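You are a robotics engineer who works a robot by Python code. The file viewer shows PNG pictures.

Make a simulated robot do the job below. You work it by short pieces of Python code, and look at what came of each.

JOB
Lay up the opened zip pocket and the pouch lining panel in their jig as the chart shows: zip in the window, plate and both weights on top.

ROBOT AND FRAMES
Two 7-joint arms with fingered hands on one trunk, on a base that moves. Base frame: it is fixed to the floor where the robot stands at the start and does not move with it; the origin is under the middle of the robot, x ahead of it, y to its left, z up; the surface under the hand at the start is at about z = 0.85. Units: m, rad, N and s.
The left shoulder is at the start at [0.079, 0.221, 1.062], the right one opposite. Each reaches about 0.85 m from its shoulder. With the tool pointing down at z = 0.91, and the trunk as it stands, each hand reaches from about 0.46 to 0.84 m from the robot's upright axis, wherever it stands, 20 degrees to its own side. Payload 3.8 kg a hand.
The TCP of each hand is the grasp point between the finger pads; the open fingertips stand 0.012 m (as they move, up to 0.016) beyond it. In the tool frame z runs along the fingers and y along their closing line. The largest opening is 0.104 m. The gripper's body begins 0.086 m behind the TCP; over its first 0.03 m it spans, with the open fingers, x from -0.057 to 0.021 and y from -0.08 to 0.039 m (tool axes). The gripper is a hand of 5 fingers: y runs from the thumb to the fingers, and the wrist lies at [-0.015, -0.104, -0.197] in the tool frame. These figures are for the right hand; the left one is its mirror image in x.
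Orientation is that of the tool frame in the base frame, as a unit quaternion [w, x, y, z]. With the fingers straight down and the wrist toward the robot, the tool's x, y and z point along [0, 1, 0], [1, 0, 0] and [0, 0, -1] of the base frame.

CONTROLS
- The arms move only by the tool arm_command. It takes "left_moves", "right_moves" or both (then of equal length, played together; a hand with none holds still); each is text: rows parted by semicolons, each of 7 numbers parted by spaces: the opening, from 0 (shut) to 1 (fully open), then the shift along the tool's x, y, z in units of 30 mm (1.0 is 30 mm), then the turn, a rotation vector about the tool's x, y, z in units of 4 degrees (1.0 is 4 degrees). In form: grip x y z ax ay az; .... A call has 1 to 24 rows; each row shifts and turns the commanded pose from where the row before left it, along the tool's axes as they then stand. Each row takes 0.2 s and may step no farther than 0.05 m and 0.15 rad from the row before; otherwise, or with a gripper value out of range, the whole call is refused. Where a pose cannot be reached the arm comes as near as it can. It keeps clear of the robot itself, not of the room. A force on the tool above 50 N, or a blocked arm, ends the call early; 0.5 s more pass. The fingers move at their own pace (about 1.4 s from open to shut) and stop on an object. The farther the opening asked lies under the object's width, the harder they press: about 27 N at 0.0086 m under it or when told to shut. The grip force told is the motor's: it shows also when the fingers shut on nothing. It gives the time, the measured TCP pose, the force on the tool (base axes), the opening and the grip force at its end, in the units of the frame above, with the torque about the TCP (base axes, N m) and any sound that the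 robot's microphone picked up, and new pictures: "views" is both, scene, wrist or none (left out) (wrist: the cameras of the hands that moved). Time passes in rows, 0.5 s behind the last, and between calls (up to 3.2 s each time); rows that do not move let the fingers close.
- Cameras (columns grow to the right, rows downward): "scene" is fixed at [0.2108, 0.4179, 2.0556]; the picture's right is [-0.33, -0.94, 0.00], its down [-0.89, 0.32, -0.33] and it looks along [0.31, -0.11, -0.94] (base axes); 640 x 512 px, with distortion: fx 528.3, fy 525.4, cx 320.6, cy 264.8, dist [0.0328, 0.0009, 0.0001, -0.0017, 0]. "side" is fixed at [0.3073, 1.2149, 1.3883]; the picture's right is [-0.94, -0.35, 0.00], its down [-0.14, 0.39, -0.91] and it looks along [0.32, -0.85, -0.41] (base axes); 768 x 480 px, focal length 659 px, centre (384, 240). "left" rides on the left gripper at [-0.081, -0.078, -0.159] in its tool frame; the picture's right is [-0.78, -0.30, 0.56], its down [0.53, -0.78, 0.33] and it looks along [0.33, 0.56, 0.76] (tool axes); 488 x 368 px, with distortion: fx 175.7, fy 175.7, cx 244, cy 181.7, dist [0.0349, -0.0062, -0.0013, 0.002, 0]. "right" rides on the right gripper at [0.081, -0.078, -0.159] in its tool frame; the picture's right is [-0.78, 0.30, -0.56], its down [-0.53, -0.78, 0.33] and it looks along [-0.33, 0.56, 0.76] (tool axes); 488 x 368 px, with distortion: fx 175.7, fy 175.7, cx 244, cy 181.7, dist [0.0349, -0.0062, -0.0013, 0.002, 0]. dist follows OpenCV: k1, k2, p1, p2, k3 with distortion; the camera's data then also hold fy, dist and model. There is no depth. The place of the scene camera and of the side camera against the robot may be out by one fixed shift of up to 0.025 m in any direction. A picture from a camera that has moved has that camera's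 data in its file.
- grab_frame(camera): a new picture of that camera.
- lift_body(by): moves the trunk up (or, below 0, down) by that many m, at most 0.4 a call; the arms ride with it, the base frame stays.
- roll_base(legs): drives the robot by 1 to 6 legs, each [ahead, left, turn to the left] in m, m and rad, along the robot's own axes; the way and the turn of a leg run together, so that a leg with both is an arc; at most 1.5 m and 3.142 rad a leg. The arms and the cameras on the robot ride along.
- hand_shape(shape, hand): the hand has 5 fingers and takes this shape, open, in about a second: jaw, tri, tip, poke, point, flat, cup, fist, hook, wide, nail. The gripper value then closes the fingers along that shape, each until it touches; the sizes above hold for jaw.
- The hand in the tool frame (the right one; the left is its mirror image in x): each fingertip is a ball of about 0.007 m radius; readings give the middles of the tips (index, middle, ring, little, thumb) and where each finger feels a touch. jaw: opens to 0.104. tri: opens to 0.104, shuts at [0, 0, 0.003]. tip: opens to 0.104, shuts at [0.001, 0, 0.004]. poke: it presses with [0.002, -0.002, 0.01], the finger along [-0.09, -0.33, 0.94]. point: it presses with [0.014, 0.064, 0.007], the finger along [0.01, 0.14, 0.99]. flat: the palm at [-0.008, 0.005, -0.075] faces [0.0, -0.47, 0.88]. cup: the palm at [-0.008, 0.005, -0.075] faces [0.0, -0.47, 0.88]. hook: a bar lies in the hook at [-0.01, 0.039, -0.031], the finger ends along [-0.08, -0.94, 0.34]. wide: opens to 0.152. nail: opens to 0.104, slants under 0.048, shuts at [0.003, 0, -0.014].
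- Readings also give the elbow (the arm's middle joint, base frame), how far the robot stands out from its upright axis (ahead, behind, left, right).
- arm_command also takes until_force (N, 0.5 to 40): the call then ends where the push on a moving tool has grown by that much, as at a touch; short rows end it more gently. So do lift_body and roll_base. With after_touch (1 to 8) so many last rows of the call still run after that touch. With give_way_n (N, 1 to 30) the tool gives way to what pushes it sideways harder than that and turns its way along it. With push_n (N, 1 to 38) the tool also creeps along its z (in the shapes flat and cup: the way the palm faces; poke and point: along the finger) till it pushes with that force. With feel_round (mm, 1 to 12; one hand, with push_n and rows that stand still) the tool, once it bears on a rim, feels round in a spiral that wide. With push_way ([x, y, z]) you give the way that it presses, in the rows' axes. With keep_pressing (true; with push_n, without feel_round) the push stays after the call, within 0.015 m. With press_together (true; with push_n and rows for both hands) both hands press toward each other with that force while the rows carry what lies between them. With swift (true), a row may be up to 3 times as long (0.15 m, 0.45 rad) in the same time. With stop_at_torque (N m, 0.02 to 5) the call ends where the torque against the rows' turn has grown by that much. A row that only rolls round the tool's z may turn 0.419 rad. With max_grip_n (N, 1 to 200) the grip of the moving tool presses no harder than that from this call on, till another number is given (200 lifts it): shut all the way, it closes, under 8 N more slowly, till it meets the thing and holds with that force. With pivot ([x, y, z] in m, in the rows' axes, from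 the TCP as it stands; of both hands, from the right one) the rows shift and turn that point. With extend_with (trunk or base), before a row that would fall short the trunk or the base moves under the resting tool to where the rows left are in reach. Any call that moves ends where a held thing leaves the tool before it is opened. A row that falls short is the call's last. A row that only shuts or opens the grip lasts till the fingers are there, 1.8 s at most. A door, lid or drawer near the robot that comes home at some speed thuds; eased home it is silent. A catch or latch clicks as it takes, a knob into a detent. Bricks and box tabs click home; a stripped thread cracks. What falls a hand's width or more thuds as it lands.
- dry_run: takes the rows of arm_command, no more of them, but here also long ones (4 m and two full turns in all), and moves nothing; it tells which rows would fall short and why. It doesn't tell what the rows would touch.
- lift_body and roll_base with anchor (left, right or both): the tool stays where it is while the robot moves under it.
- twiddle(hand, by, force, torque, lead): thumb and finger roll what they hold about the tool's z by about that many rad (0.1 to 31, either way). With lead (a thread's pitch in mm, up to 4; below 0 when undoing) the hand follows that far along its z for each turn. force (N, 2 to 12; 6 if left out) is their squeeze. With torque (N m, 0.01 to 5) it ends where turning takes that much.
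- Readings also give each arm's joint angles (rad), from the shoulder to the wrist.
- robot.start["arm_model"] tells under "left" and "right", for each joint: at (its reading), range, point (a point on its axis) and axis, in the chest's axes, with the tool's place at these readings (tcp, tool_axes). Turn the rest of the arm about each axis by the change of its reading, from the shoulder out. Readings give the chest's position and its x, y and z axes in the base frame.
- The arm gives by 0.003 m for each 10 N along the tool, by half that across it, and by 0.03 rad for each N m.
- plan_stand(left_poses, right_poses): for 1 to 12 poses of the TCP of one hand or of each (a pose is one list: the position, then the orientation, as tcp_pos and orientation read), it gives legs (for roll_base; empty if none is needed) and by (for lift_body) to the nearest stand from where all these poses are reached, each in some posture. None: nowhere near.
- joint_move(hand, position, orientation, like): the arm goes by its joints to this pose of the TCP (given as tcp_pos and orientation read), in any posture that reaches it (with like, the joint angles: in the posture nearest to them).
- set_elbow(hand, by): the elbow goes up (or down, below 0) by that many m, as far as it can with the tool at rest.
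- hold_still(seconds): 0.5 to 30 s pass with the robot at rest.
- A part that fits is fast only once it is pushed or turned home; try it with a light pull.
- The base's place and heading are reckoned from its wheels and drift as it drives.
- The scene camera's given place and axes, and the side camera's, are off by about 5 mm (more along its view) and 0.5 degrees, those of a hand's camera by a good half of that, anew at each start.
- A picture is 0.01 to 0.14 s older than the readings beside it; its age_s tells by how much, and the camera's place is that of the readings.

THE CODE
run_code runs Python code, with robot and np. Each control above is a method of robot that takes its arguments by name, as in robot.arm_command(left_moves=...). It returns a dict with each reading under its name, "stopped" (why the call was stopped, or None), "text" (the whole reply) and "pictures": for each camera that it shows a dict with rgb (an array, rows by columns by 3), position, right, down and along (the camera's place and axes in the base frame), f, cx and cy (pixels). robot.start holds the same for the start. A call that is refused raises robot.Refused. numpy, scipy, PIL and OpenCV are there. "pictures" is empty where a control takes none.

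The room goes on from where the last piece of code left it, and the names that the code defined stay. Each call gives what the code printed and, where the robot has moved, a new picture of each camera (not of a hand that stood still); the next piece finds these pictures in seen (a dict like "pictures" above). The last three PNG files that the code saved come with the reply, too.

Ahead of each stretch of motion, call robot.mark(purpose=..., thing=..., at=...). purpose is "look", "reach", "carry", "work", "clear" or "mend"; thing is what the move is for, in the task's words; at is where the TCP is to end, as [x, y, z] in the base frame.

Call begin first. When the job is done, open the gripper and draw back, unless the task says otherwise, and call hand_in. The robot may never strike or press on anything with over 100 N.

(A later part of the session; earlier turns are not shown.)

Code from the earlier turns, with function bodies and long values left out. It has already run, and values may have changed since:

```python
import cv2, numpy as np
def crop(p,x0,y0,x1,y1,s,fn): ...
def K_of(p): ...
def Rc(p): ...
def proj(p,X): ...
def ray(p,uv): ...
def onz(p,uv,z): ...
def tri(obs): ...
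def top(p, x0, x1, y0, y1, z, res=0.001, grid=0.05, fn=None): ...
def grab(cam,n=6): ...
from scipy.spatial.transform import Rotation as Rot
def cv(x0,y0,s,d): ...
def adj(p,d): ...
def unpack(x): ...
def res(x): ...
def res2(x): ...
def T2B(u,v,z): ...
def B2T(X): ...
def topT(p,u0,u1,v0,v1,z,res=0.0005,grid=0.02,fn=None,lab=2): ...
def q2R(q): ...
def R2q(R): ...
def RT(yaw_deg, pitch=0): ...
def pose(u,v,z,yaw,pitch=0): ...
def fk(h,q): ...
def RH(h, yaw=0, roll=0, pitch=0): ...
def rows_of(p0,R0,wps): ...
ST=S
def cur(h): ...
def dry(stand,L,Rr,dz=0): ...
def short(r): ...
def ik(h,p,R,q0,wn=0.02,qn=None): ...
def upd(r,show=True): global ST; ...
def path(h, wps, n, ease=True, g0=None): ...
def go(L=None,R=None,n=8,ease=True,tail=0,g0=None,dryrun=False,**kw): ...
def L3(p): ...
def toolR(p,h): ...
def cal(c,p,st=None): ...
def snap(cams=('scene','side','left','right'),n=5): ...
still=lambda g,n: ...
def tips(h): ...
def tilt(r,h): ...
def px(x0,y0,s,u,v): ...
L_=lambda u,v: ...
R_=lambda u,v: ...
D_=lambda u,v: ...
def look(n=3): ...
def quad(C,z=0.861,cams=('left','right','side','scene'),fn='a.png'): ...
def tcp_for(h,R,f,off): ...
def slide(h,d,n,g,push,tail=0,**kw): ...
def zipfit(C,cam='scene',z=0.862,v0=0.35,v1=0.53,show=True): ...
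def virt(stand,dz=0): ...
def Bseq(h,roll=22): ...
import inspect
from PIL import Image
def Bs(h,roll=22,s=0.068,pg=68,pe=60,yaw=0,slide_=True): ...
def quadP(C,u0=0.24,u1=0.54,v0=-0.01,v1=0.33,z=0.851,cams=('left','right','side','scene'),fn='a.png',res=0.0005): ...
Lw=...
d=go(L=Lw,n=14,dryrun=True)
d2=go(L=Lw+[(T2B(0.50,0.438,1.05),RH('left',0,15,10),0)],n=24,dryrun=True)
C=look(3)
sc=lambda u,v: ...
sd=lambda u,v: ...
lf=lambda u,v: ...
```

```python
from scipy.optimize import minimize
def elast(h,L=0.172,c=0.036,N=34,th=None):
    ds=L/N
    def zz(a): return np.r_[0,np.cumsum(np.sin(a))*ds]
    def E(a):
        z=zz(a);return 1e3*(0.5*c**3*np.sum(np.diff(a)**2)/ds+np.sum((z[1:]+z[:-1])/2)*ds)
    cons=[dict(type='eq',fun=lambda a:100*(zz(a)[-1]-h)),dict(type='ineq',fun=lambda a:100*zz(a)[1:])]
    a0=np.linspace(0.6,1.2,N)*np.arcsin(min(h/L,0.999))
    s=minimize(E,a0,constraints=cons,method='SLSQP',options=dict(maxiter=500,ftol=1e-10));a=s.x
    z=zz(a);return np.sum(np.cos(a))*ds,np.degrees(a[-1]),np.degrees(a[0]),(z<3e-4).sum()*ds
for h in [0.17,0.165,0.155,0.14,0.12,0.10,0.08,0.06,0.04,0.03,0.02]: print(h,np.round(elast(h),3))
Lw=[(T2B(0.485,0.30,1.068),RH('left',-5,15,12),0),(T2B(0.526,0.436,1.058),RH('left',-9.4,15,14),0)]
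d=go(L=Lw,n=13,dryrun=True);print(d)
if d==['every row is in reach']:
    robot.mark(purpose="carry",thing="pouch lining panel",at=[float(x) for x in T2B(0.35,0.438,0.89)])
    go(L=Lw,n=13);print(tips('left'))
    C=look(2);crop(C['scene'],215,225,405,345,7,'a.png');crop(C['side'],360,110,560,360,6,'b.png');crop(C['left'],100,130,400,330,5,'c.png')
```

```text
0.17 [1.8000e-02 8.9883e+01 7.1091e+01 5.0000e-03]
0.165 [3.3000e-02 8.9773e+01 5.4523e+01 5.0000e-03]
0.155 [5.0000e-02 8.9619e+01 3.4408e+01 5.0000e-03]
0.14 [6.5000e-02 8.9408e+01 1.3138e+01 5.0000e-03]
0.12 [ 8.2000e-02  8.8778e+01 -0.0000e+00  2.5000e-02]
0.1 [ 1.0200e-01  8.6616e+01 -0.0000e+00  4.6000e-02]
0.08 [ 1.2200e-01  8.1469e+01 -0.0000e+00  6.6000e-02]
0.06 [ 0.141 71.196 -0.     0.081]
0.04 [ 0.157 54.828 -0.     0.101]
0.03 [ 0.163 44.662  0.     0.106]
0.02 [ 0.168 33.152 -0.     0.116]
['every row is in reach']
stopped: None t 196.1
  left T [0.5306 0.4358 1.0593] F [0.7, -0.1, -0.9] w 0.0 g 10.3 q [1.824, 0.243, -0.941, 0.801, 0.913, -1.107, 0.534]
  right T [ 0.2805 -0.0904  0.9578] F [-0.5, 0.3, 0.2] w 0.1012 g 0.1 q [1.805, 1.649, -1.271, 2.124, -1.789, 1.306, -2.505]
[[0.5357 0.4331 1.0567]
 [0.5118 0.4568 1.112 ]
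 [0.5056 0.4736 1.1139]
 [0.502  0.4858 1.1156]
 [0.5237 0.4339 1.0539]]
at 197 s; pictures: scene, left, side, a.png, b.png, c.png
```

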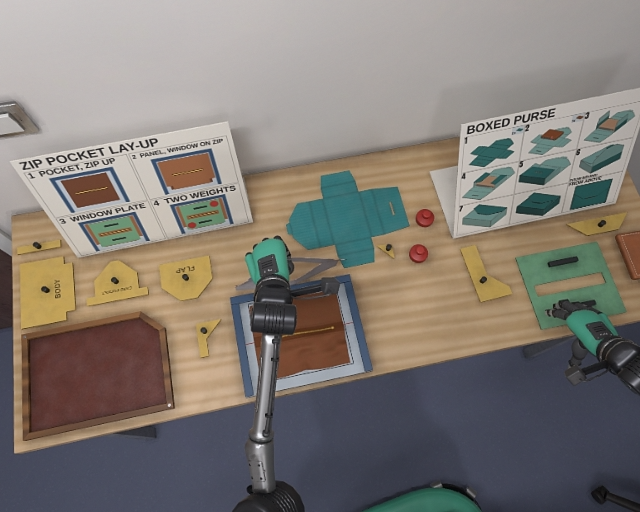

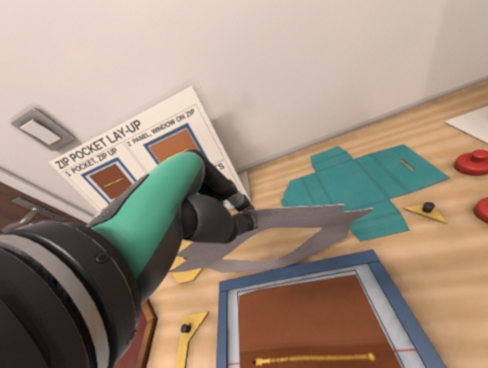

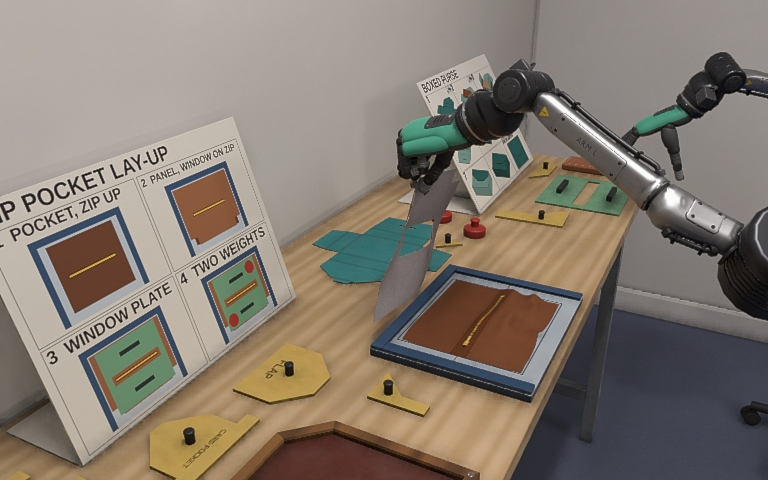

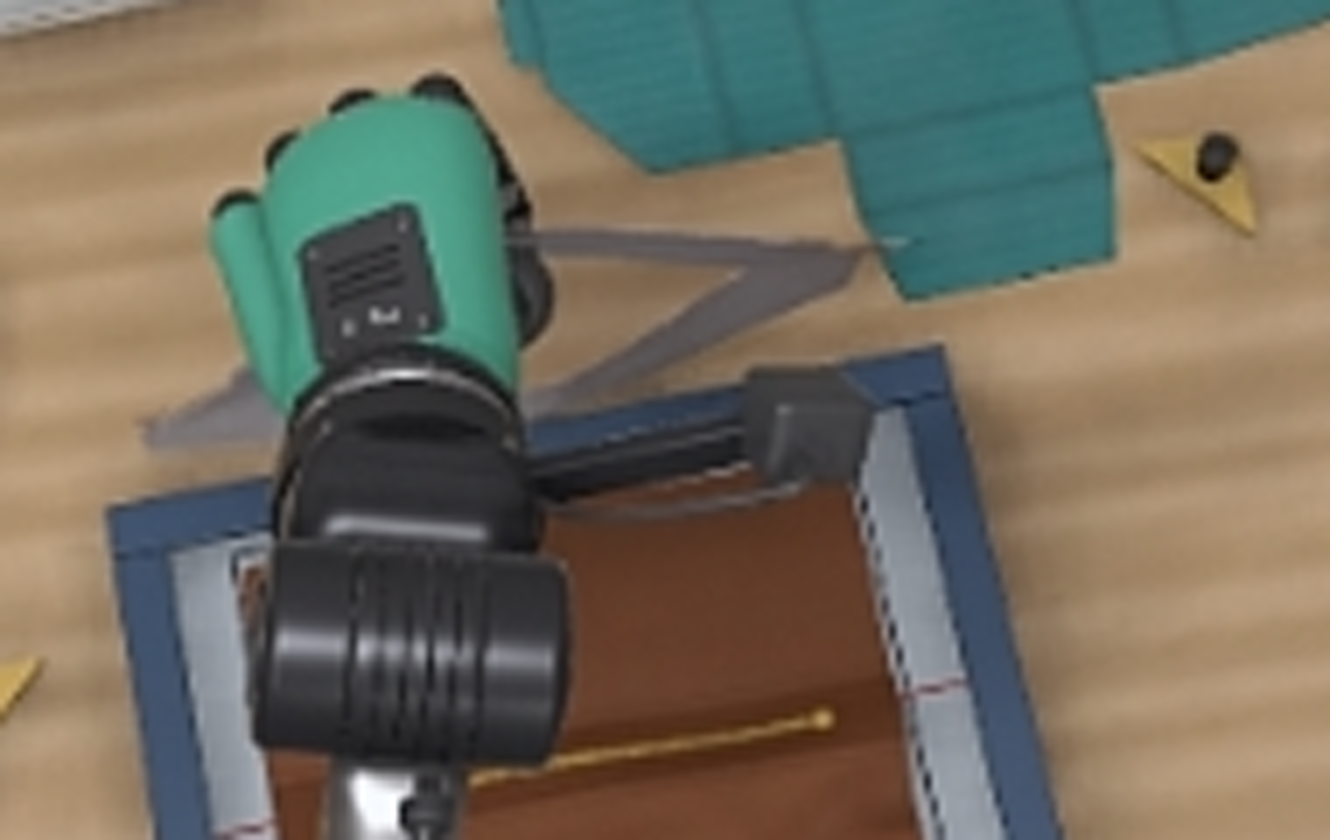

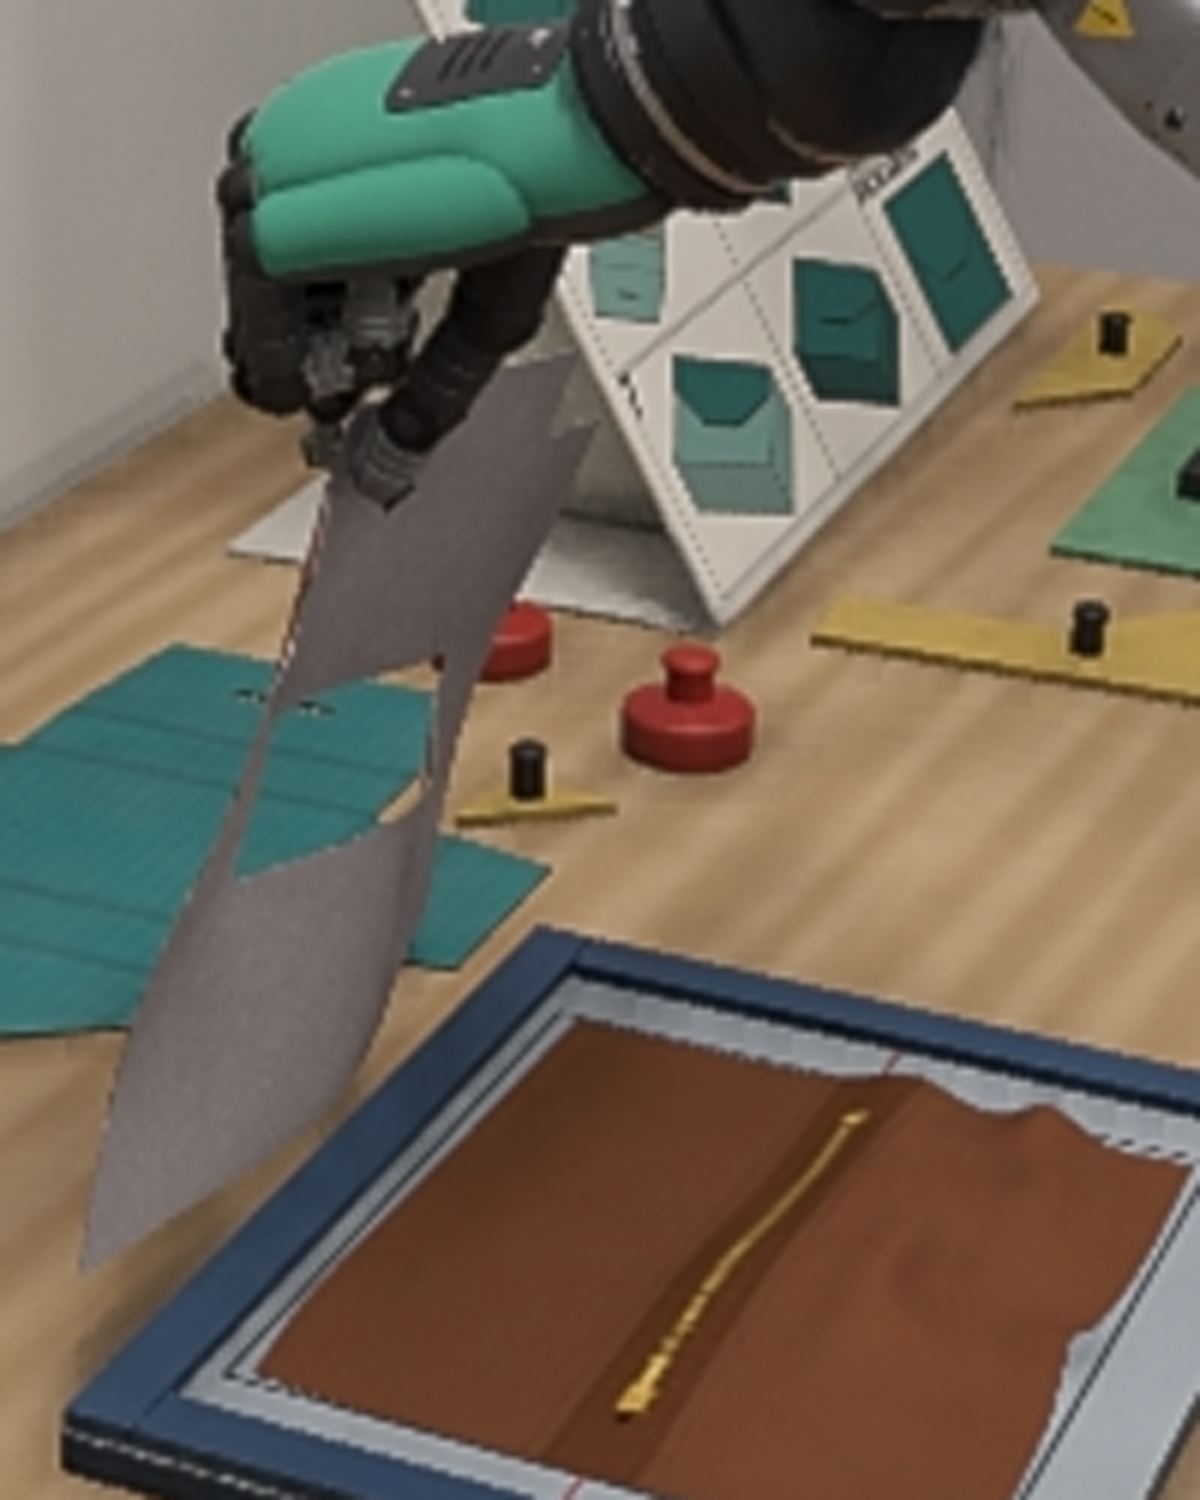

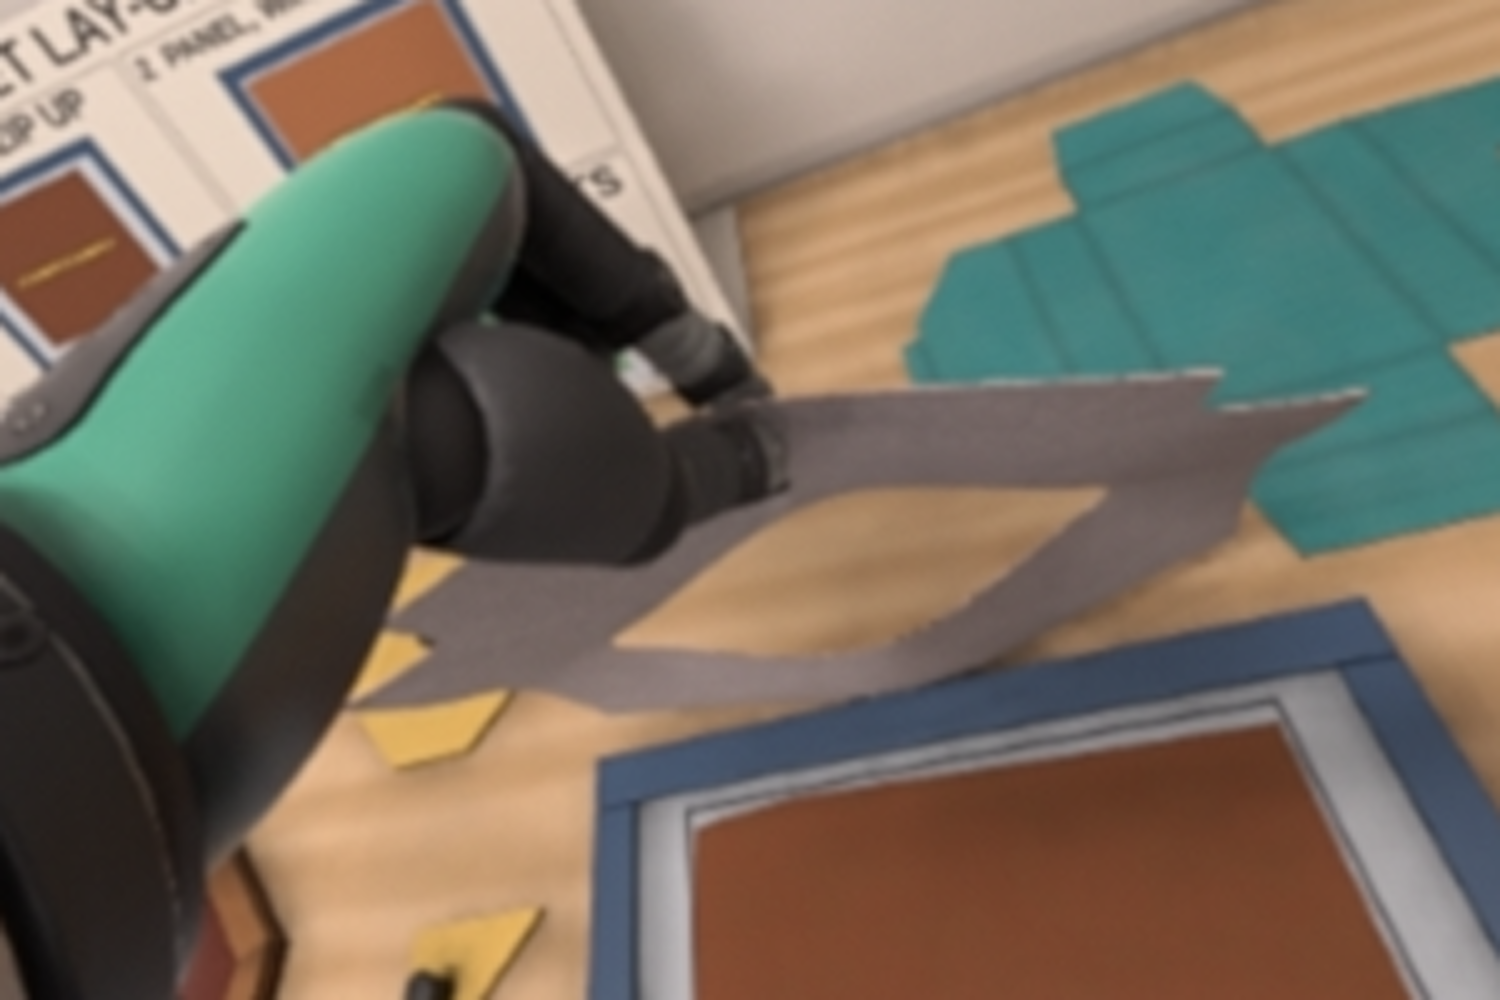

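```python
sc=lambda u,v:(C['scene'],px(215,225,7,u,v));sd=lambda u,v:(C['side'],px(360,110,6,u,v));lf=lambda u,v:(C['left'],px(100,130,5,u,v))
for nm,ob in dict(BL=[sc(146,448),sd(82,1277),lf(612,714)],BR=[sc(850,278),lf(1236,533)],TR=[sc(912,240),sd(600,424),lf(1368,393)],TR2=[sd(578,355),lf(1222,374)],WR=[sd(440,655),lf(1112,489),sc(742,270)],WL=[sd(235,880),lf(612,641)]).items():
    X,e=tri(ob);print(nm,np.round(B2T(X),4),e)
for z in (0.87,0.875,0.88):print(z,np.round(B2T(onz(C['side'],px(360,110,6,345,1100),z)),4),np.round(B2T(onz(C['left'],px(100,130,5,880,693),z)),4),np.round(B2T(onz(C['scene'],px(215,225,7,540,420),z)),4))
im=topT(C['left'],0.49,0.60,0.28,0.60,0.877,res=0.00025,grid=0.01);im2=topT(C['scene'],0.49,0.60,0.28,0.60,0.877,res=0.00025,grid=0.01);im3=topT(C['side'],0.49,0.60,0.28,0.60,0.877,res=0.00025,grid=0.01)
Image.fromarray(np.vstack([im,im2,im3])).save('a.png')
```

```text
BL [0.5406 0.559  0.8897] [array([0.1, 1.5]), array([-0.8, -0.4]), array([ 0.2, -1.3])]
BR [0.5757 0.3176 0.8312] [array([-0.4, -0.2]), array([0.6, 0.2])]
TR [0.515  0.3172 1.028 ] [array([-0. ,  0.8]), array([-0.5,  0. ]), array([ 0.4, -1.1])]
TR2 [0.5098 0.3451 1.0558] [array([0.3, 0.2]), array([-0.3, -0.5])]
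WR [0.5363 0.3636 0.9739] [array([1. , 0.6]), array([-0.5, -1.3]), array([-0.2,  0. ])]
WL [0.5251 0.5113 0.9753] [array([-0.6, -0.4]), array([0.2, 0.7])]
0.87 [[0.536 0.422 0.87 ]] [[0.5323 0.459  0.87  ]] [[0.5338 0.4319 0.87  ]]
0.875 [[0.5322 0.4303 0.875 ]] [[0.5306 0.4578 0.875 ]] [[0.5323 0.4319 0.875 ]]
0.88 [[0.5284 0.4385 0.88  ]] [[0.5289 0.4566 0.88  ]] [[0.5307 0.432  0.88  ]]
at 197 s; pictures: a.png
```

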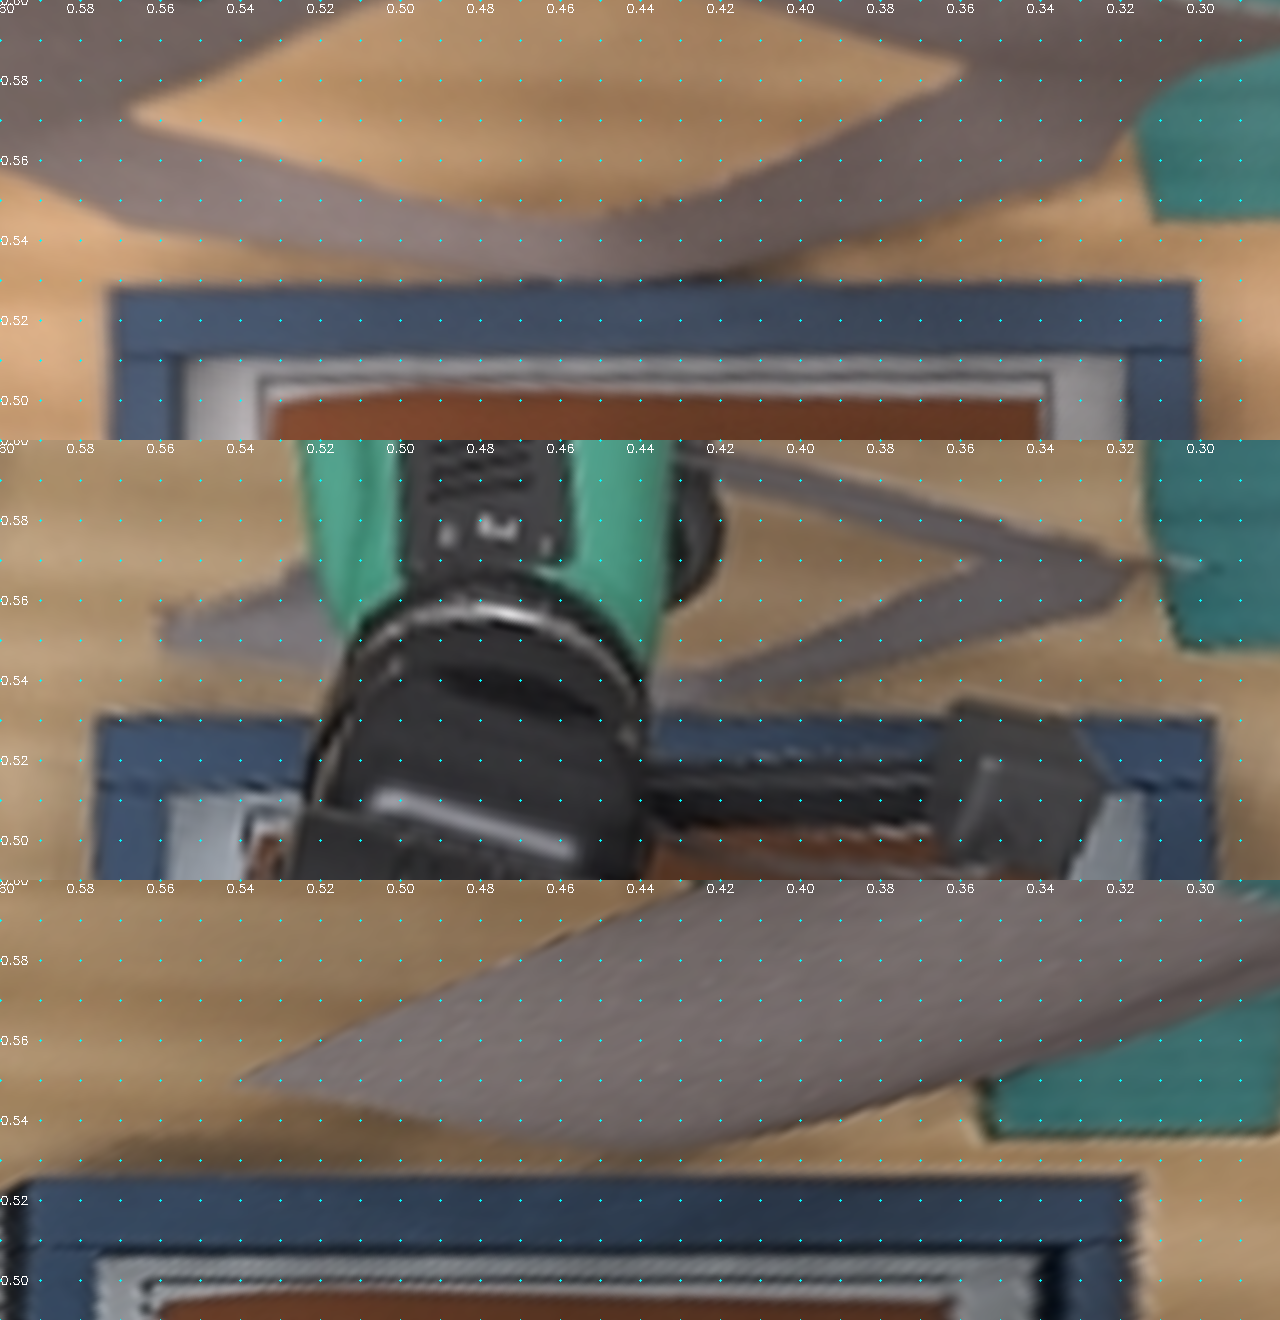

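```python
C=snap(('left','scene','side'),n=2)
def strip(C,z,u0=0.49,u1=0.60,fn='a.png',cams=('left','scene','side')):
    Image.fromarray(np.vstack([topT(C[c],u0,u1,0.28,0.60,z,res=0.00025,grid=0.01) for c in cams])).save(fn)
strip(C,0.88);crop(C['side'],360,110,560,360,6,'b.png');crop(C['left'],100,130,400,330,5,'c.png')
```

```text
at 197 s; pictures: a.png, b.png, c.png
```

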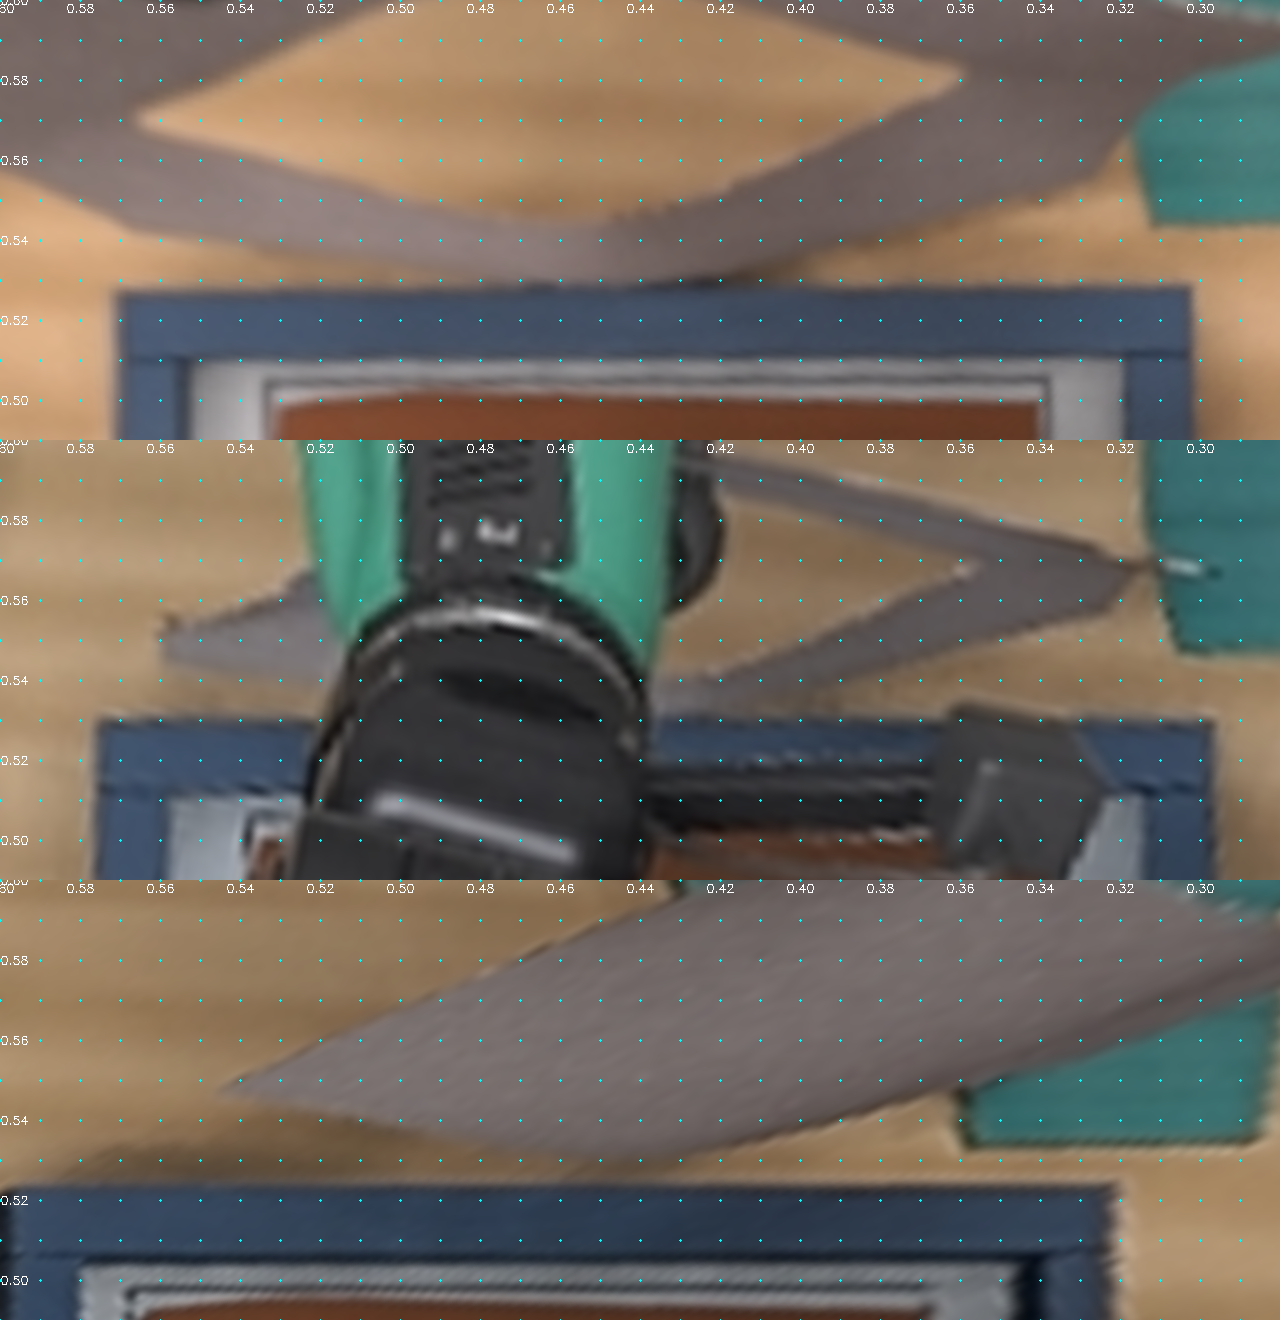

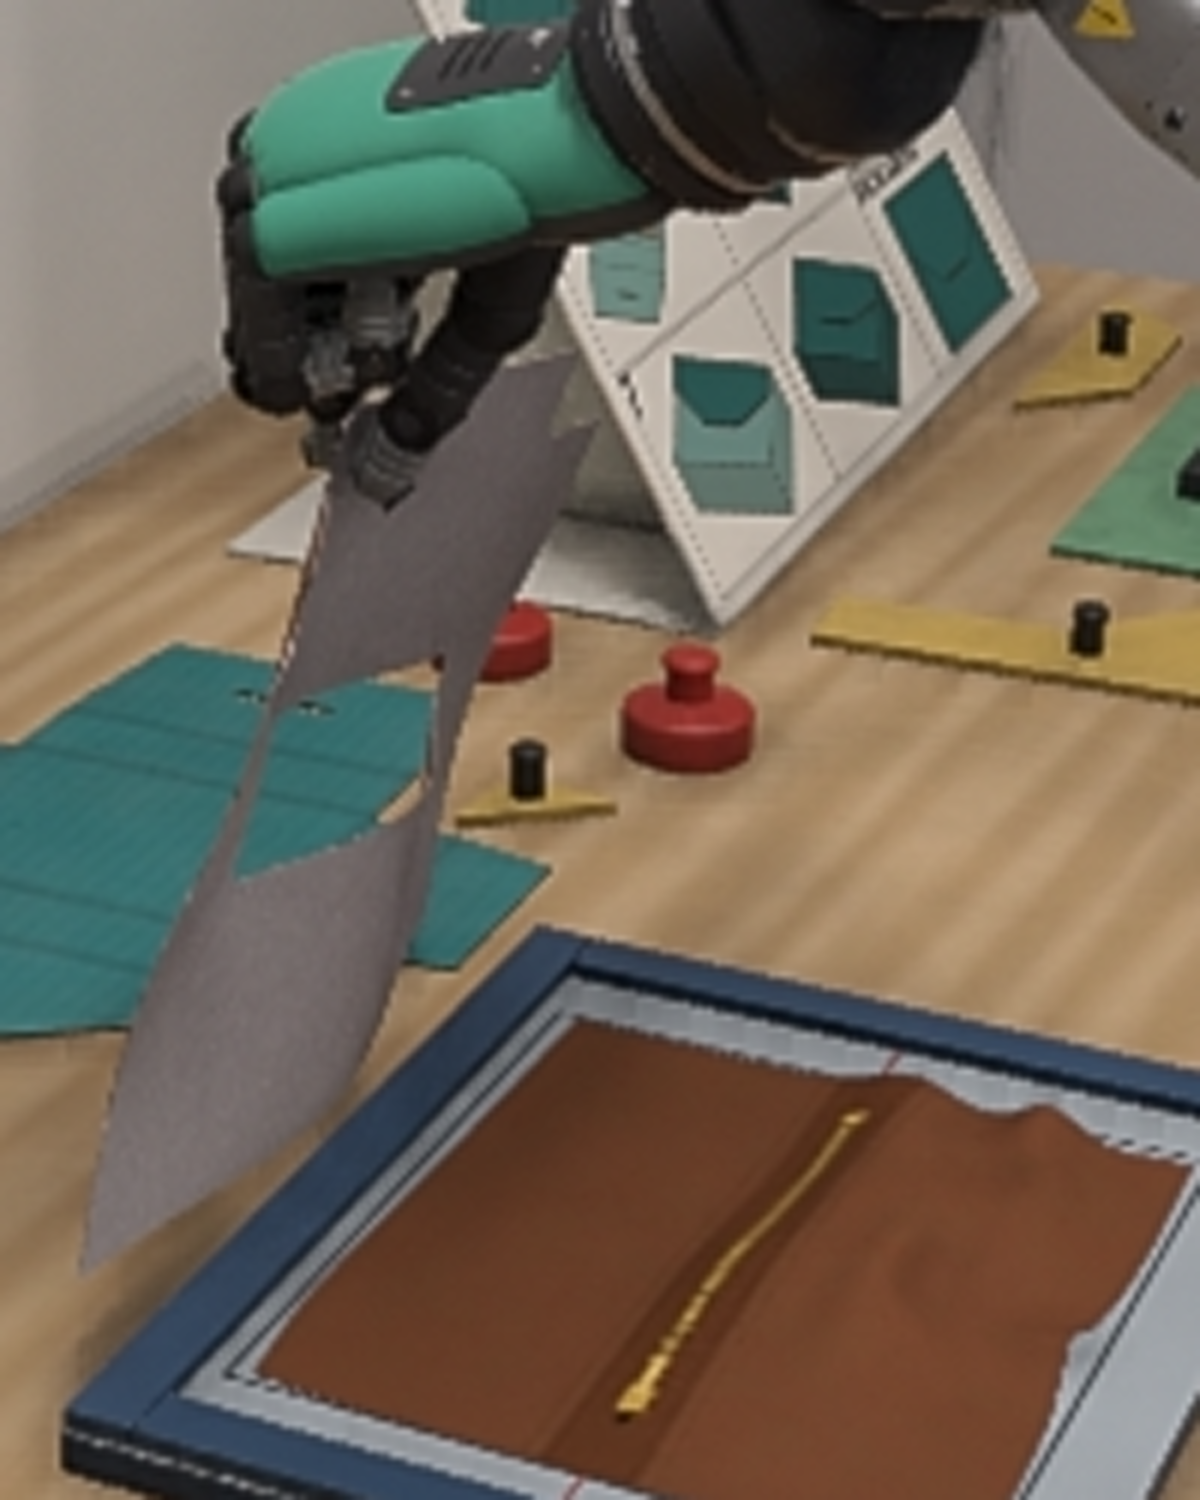

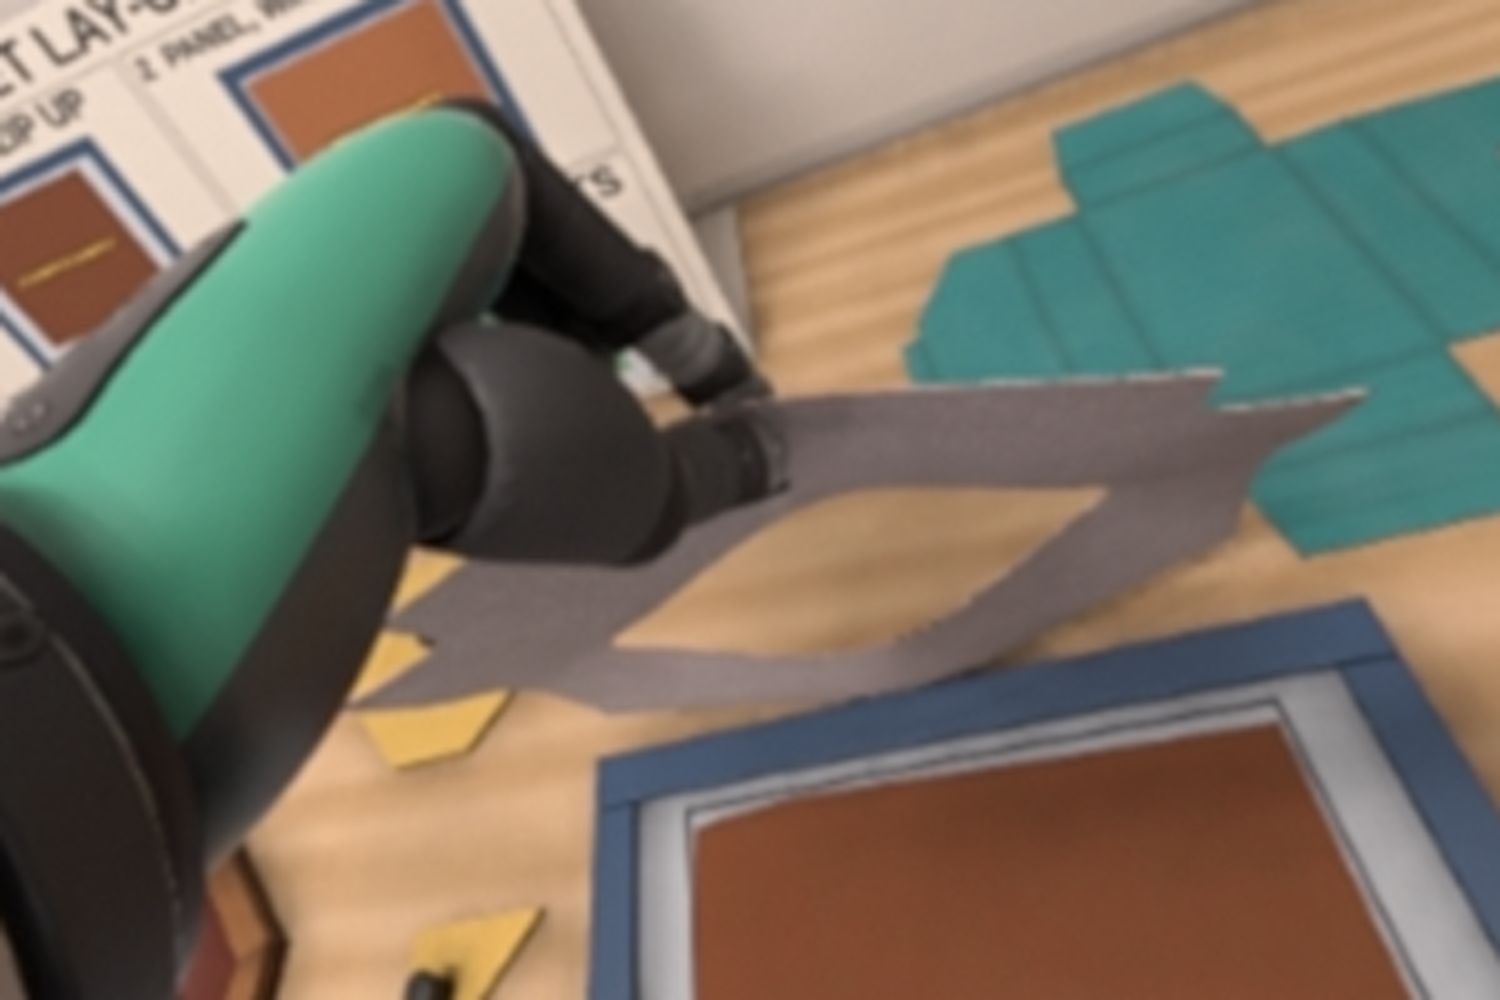

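```python
uc,zc=0.523,0.866
prof=[(-0.002,0.187,0.4315,-6.6,14),(0.001,0.181,0.431,-6.4,14),(0.018,0.178,0.433,-6,16),(0.04,0.168,0.436,-5,19),(0.066,0.149,0.439,-4,23),(0.094,0.12,0.441,-3,28),(0.122,0.09,0.4415,-2,34)]
W=[(T2B(uc-x,v,zc+h),RH('left',y,15,p),0) for x,h,v,y,p in prof]
def spath(h,W,ns):
    # rows per segment given, smooth through the waypoints
    from scipy.interpolate import PchipInterpolator
    from scipy.spatial.transform import Slerp
    p0,R0=cur(h);s=np.r_[0,np.cumsum(ns)];t=np.arange(1,s[-1]+1)
    P=PchipInterpolator(s,np.array([p0]+[w[0] for w in W]))(t);Rn=Slerp(s,Rot.from_matrix([R0]+[w[1] for w in W]))(t).as_matrix()
    g=np.interp(t,s,[W[0][2]]+[w[2] for w in W])
    return list(zip(P,Rn,g))
def run(L=None,R=None,**kw):
    a={}
    if L: a['left_moves']=rows_of(*cur('left'),L)
    if R: a['right_moves']=rows_of(*cur('right'),R)
    d=short(robot.dry_run(**a))
    if d!=['every row is in reach']: print('NOT RUN',d);return None
    return upd(robot.arm_command(**a,**kw))
robot.mark(purpose="carry",thing="pouch lining panel",at=[float(x) for x in T2B(0.35,0.44,0.89)])
r=run(L=spath('left',W,[4,2,2,2,3,3,4]))
if r:
    print(tips('left'));C=look(2);quad(C,0.864,cams=('left','scene'));crop(C['side'],340,150,620,420,5,'b.png');crop(C['left'],0,60,488,368,3,'c.png')
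```

```text
stopped: None t 201.0
  left T [0.3981 0.4424 0.9535] F [0.4, 1.2, -0.6] w 0.0 g 10.2 q [1.192, 0.852, -0.867, 1.901, 0.525, -0.815, 0.955]
  right T [ 0.2804 -0.0903  0.9579] F [0.2, -0.1, -0.6] w 0.1012 g 0.3 q [1.801, 1.648, -1.274, 2.122, -1.791, 1.302, -2.503]
[[0.4034 0.4392 0.9526]
 [0.3657 0.4653 0.9983]
 [0.3613 0.4827 0.9989]
 [0.3588 0.4952 1.    ]
 [0.3931 0.4415 0.9461]]
at 201 s; pictures: scene, left, side, a.png, b.png, c.png
```

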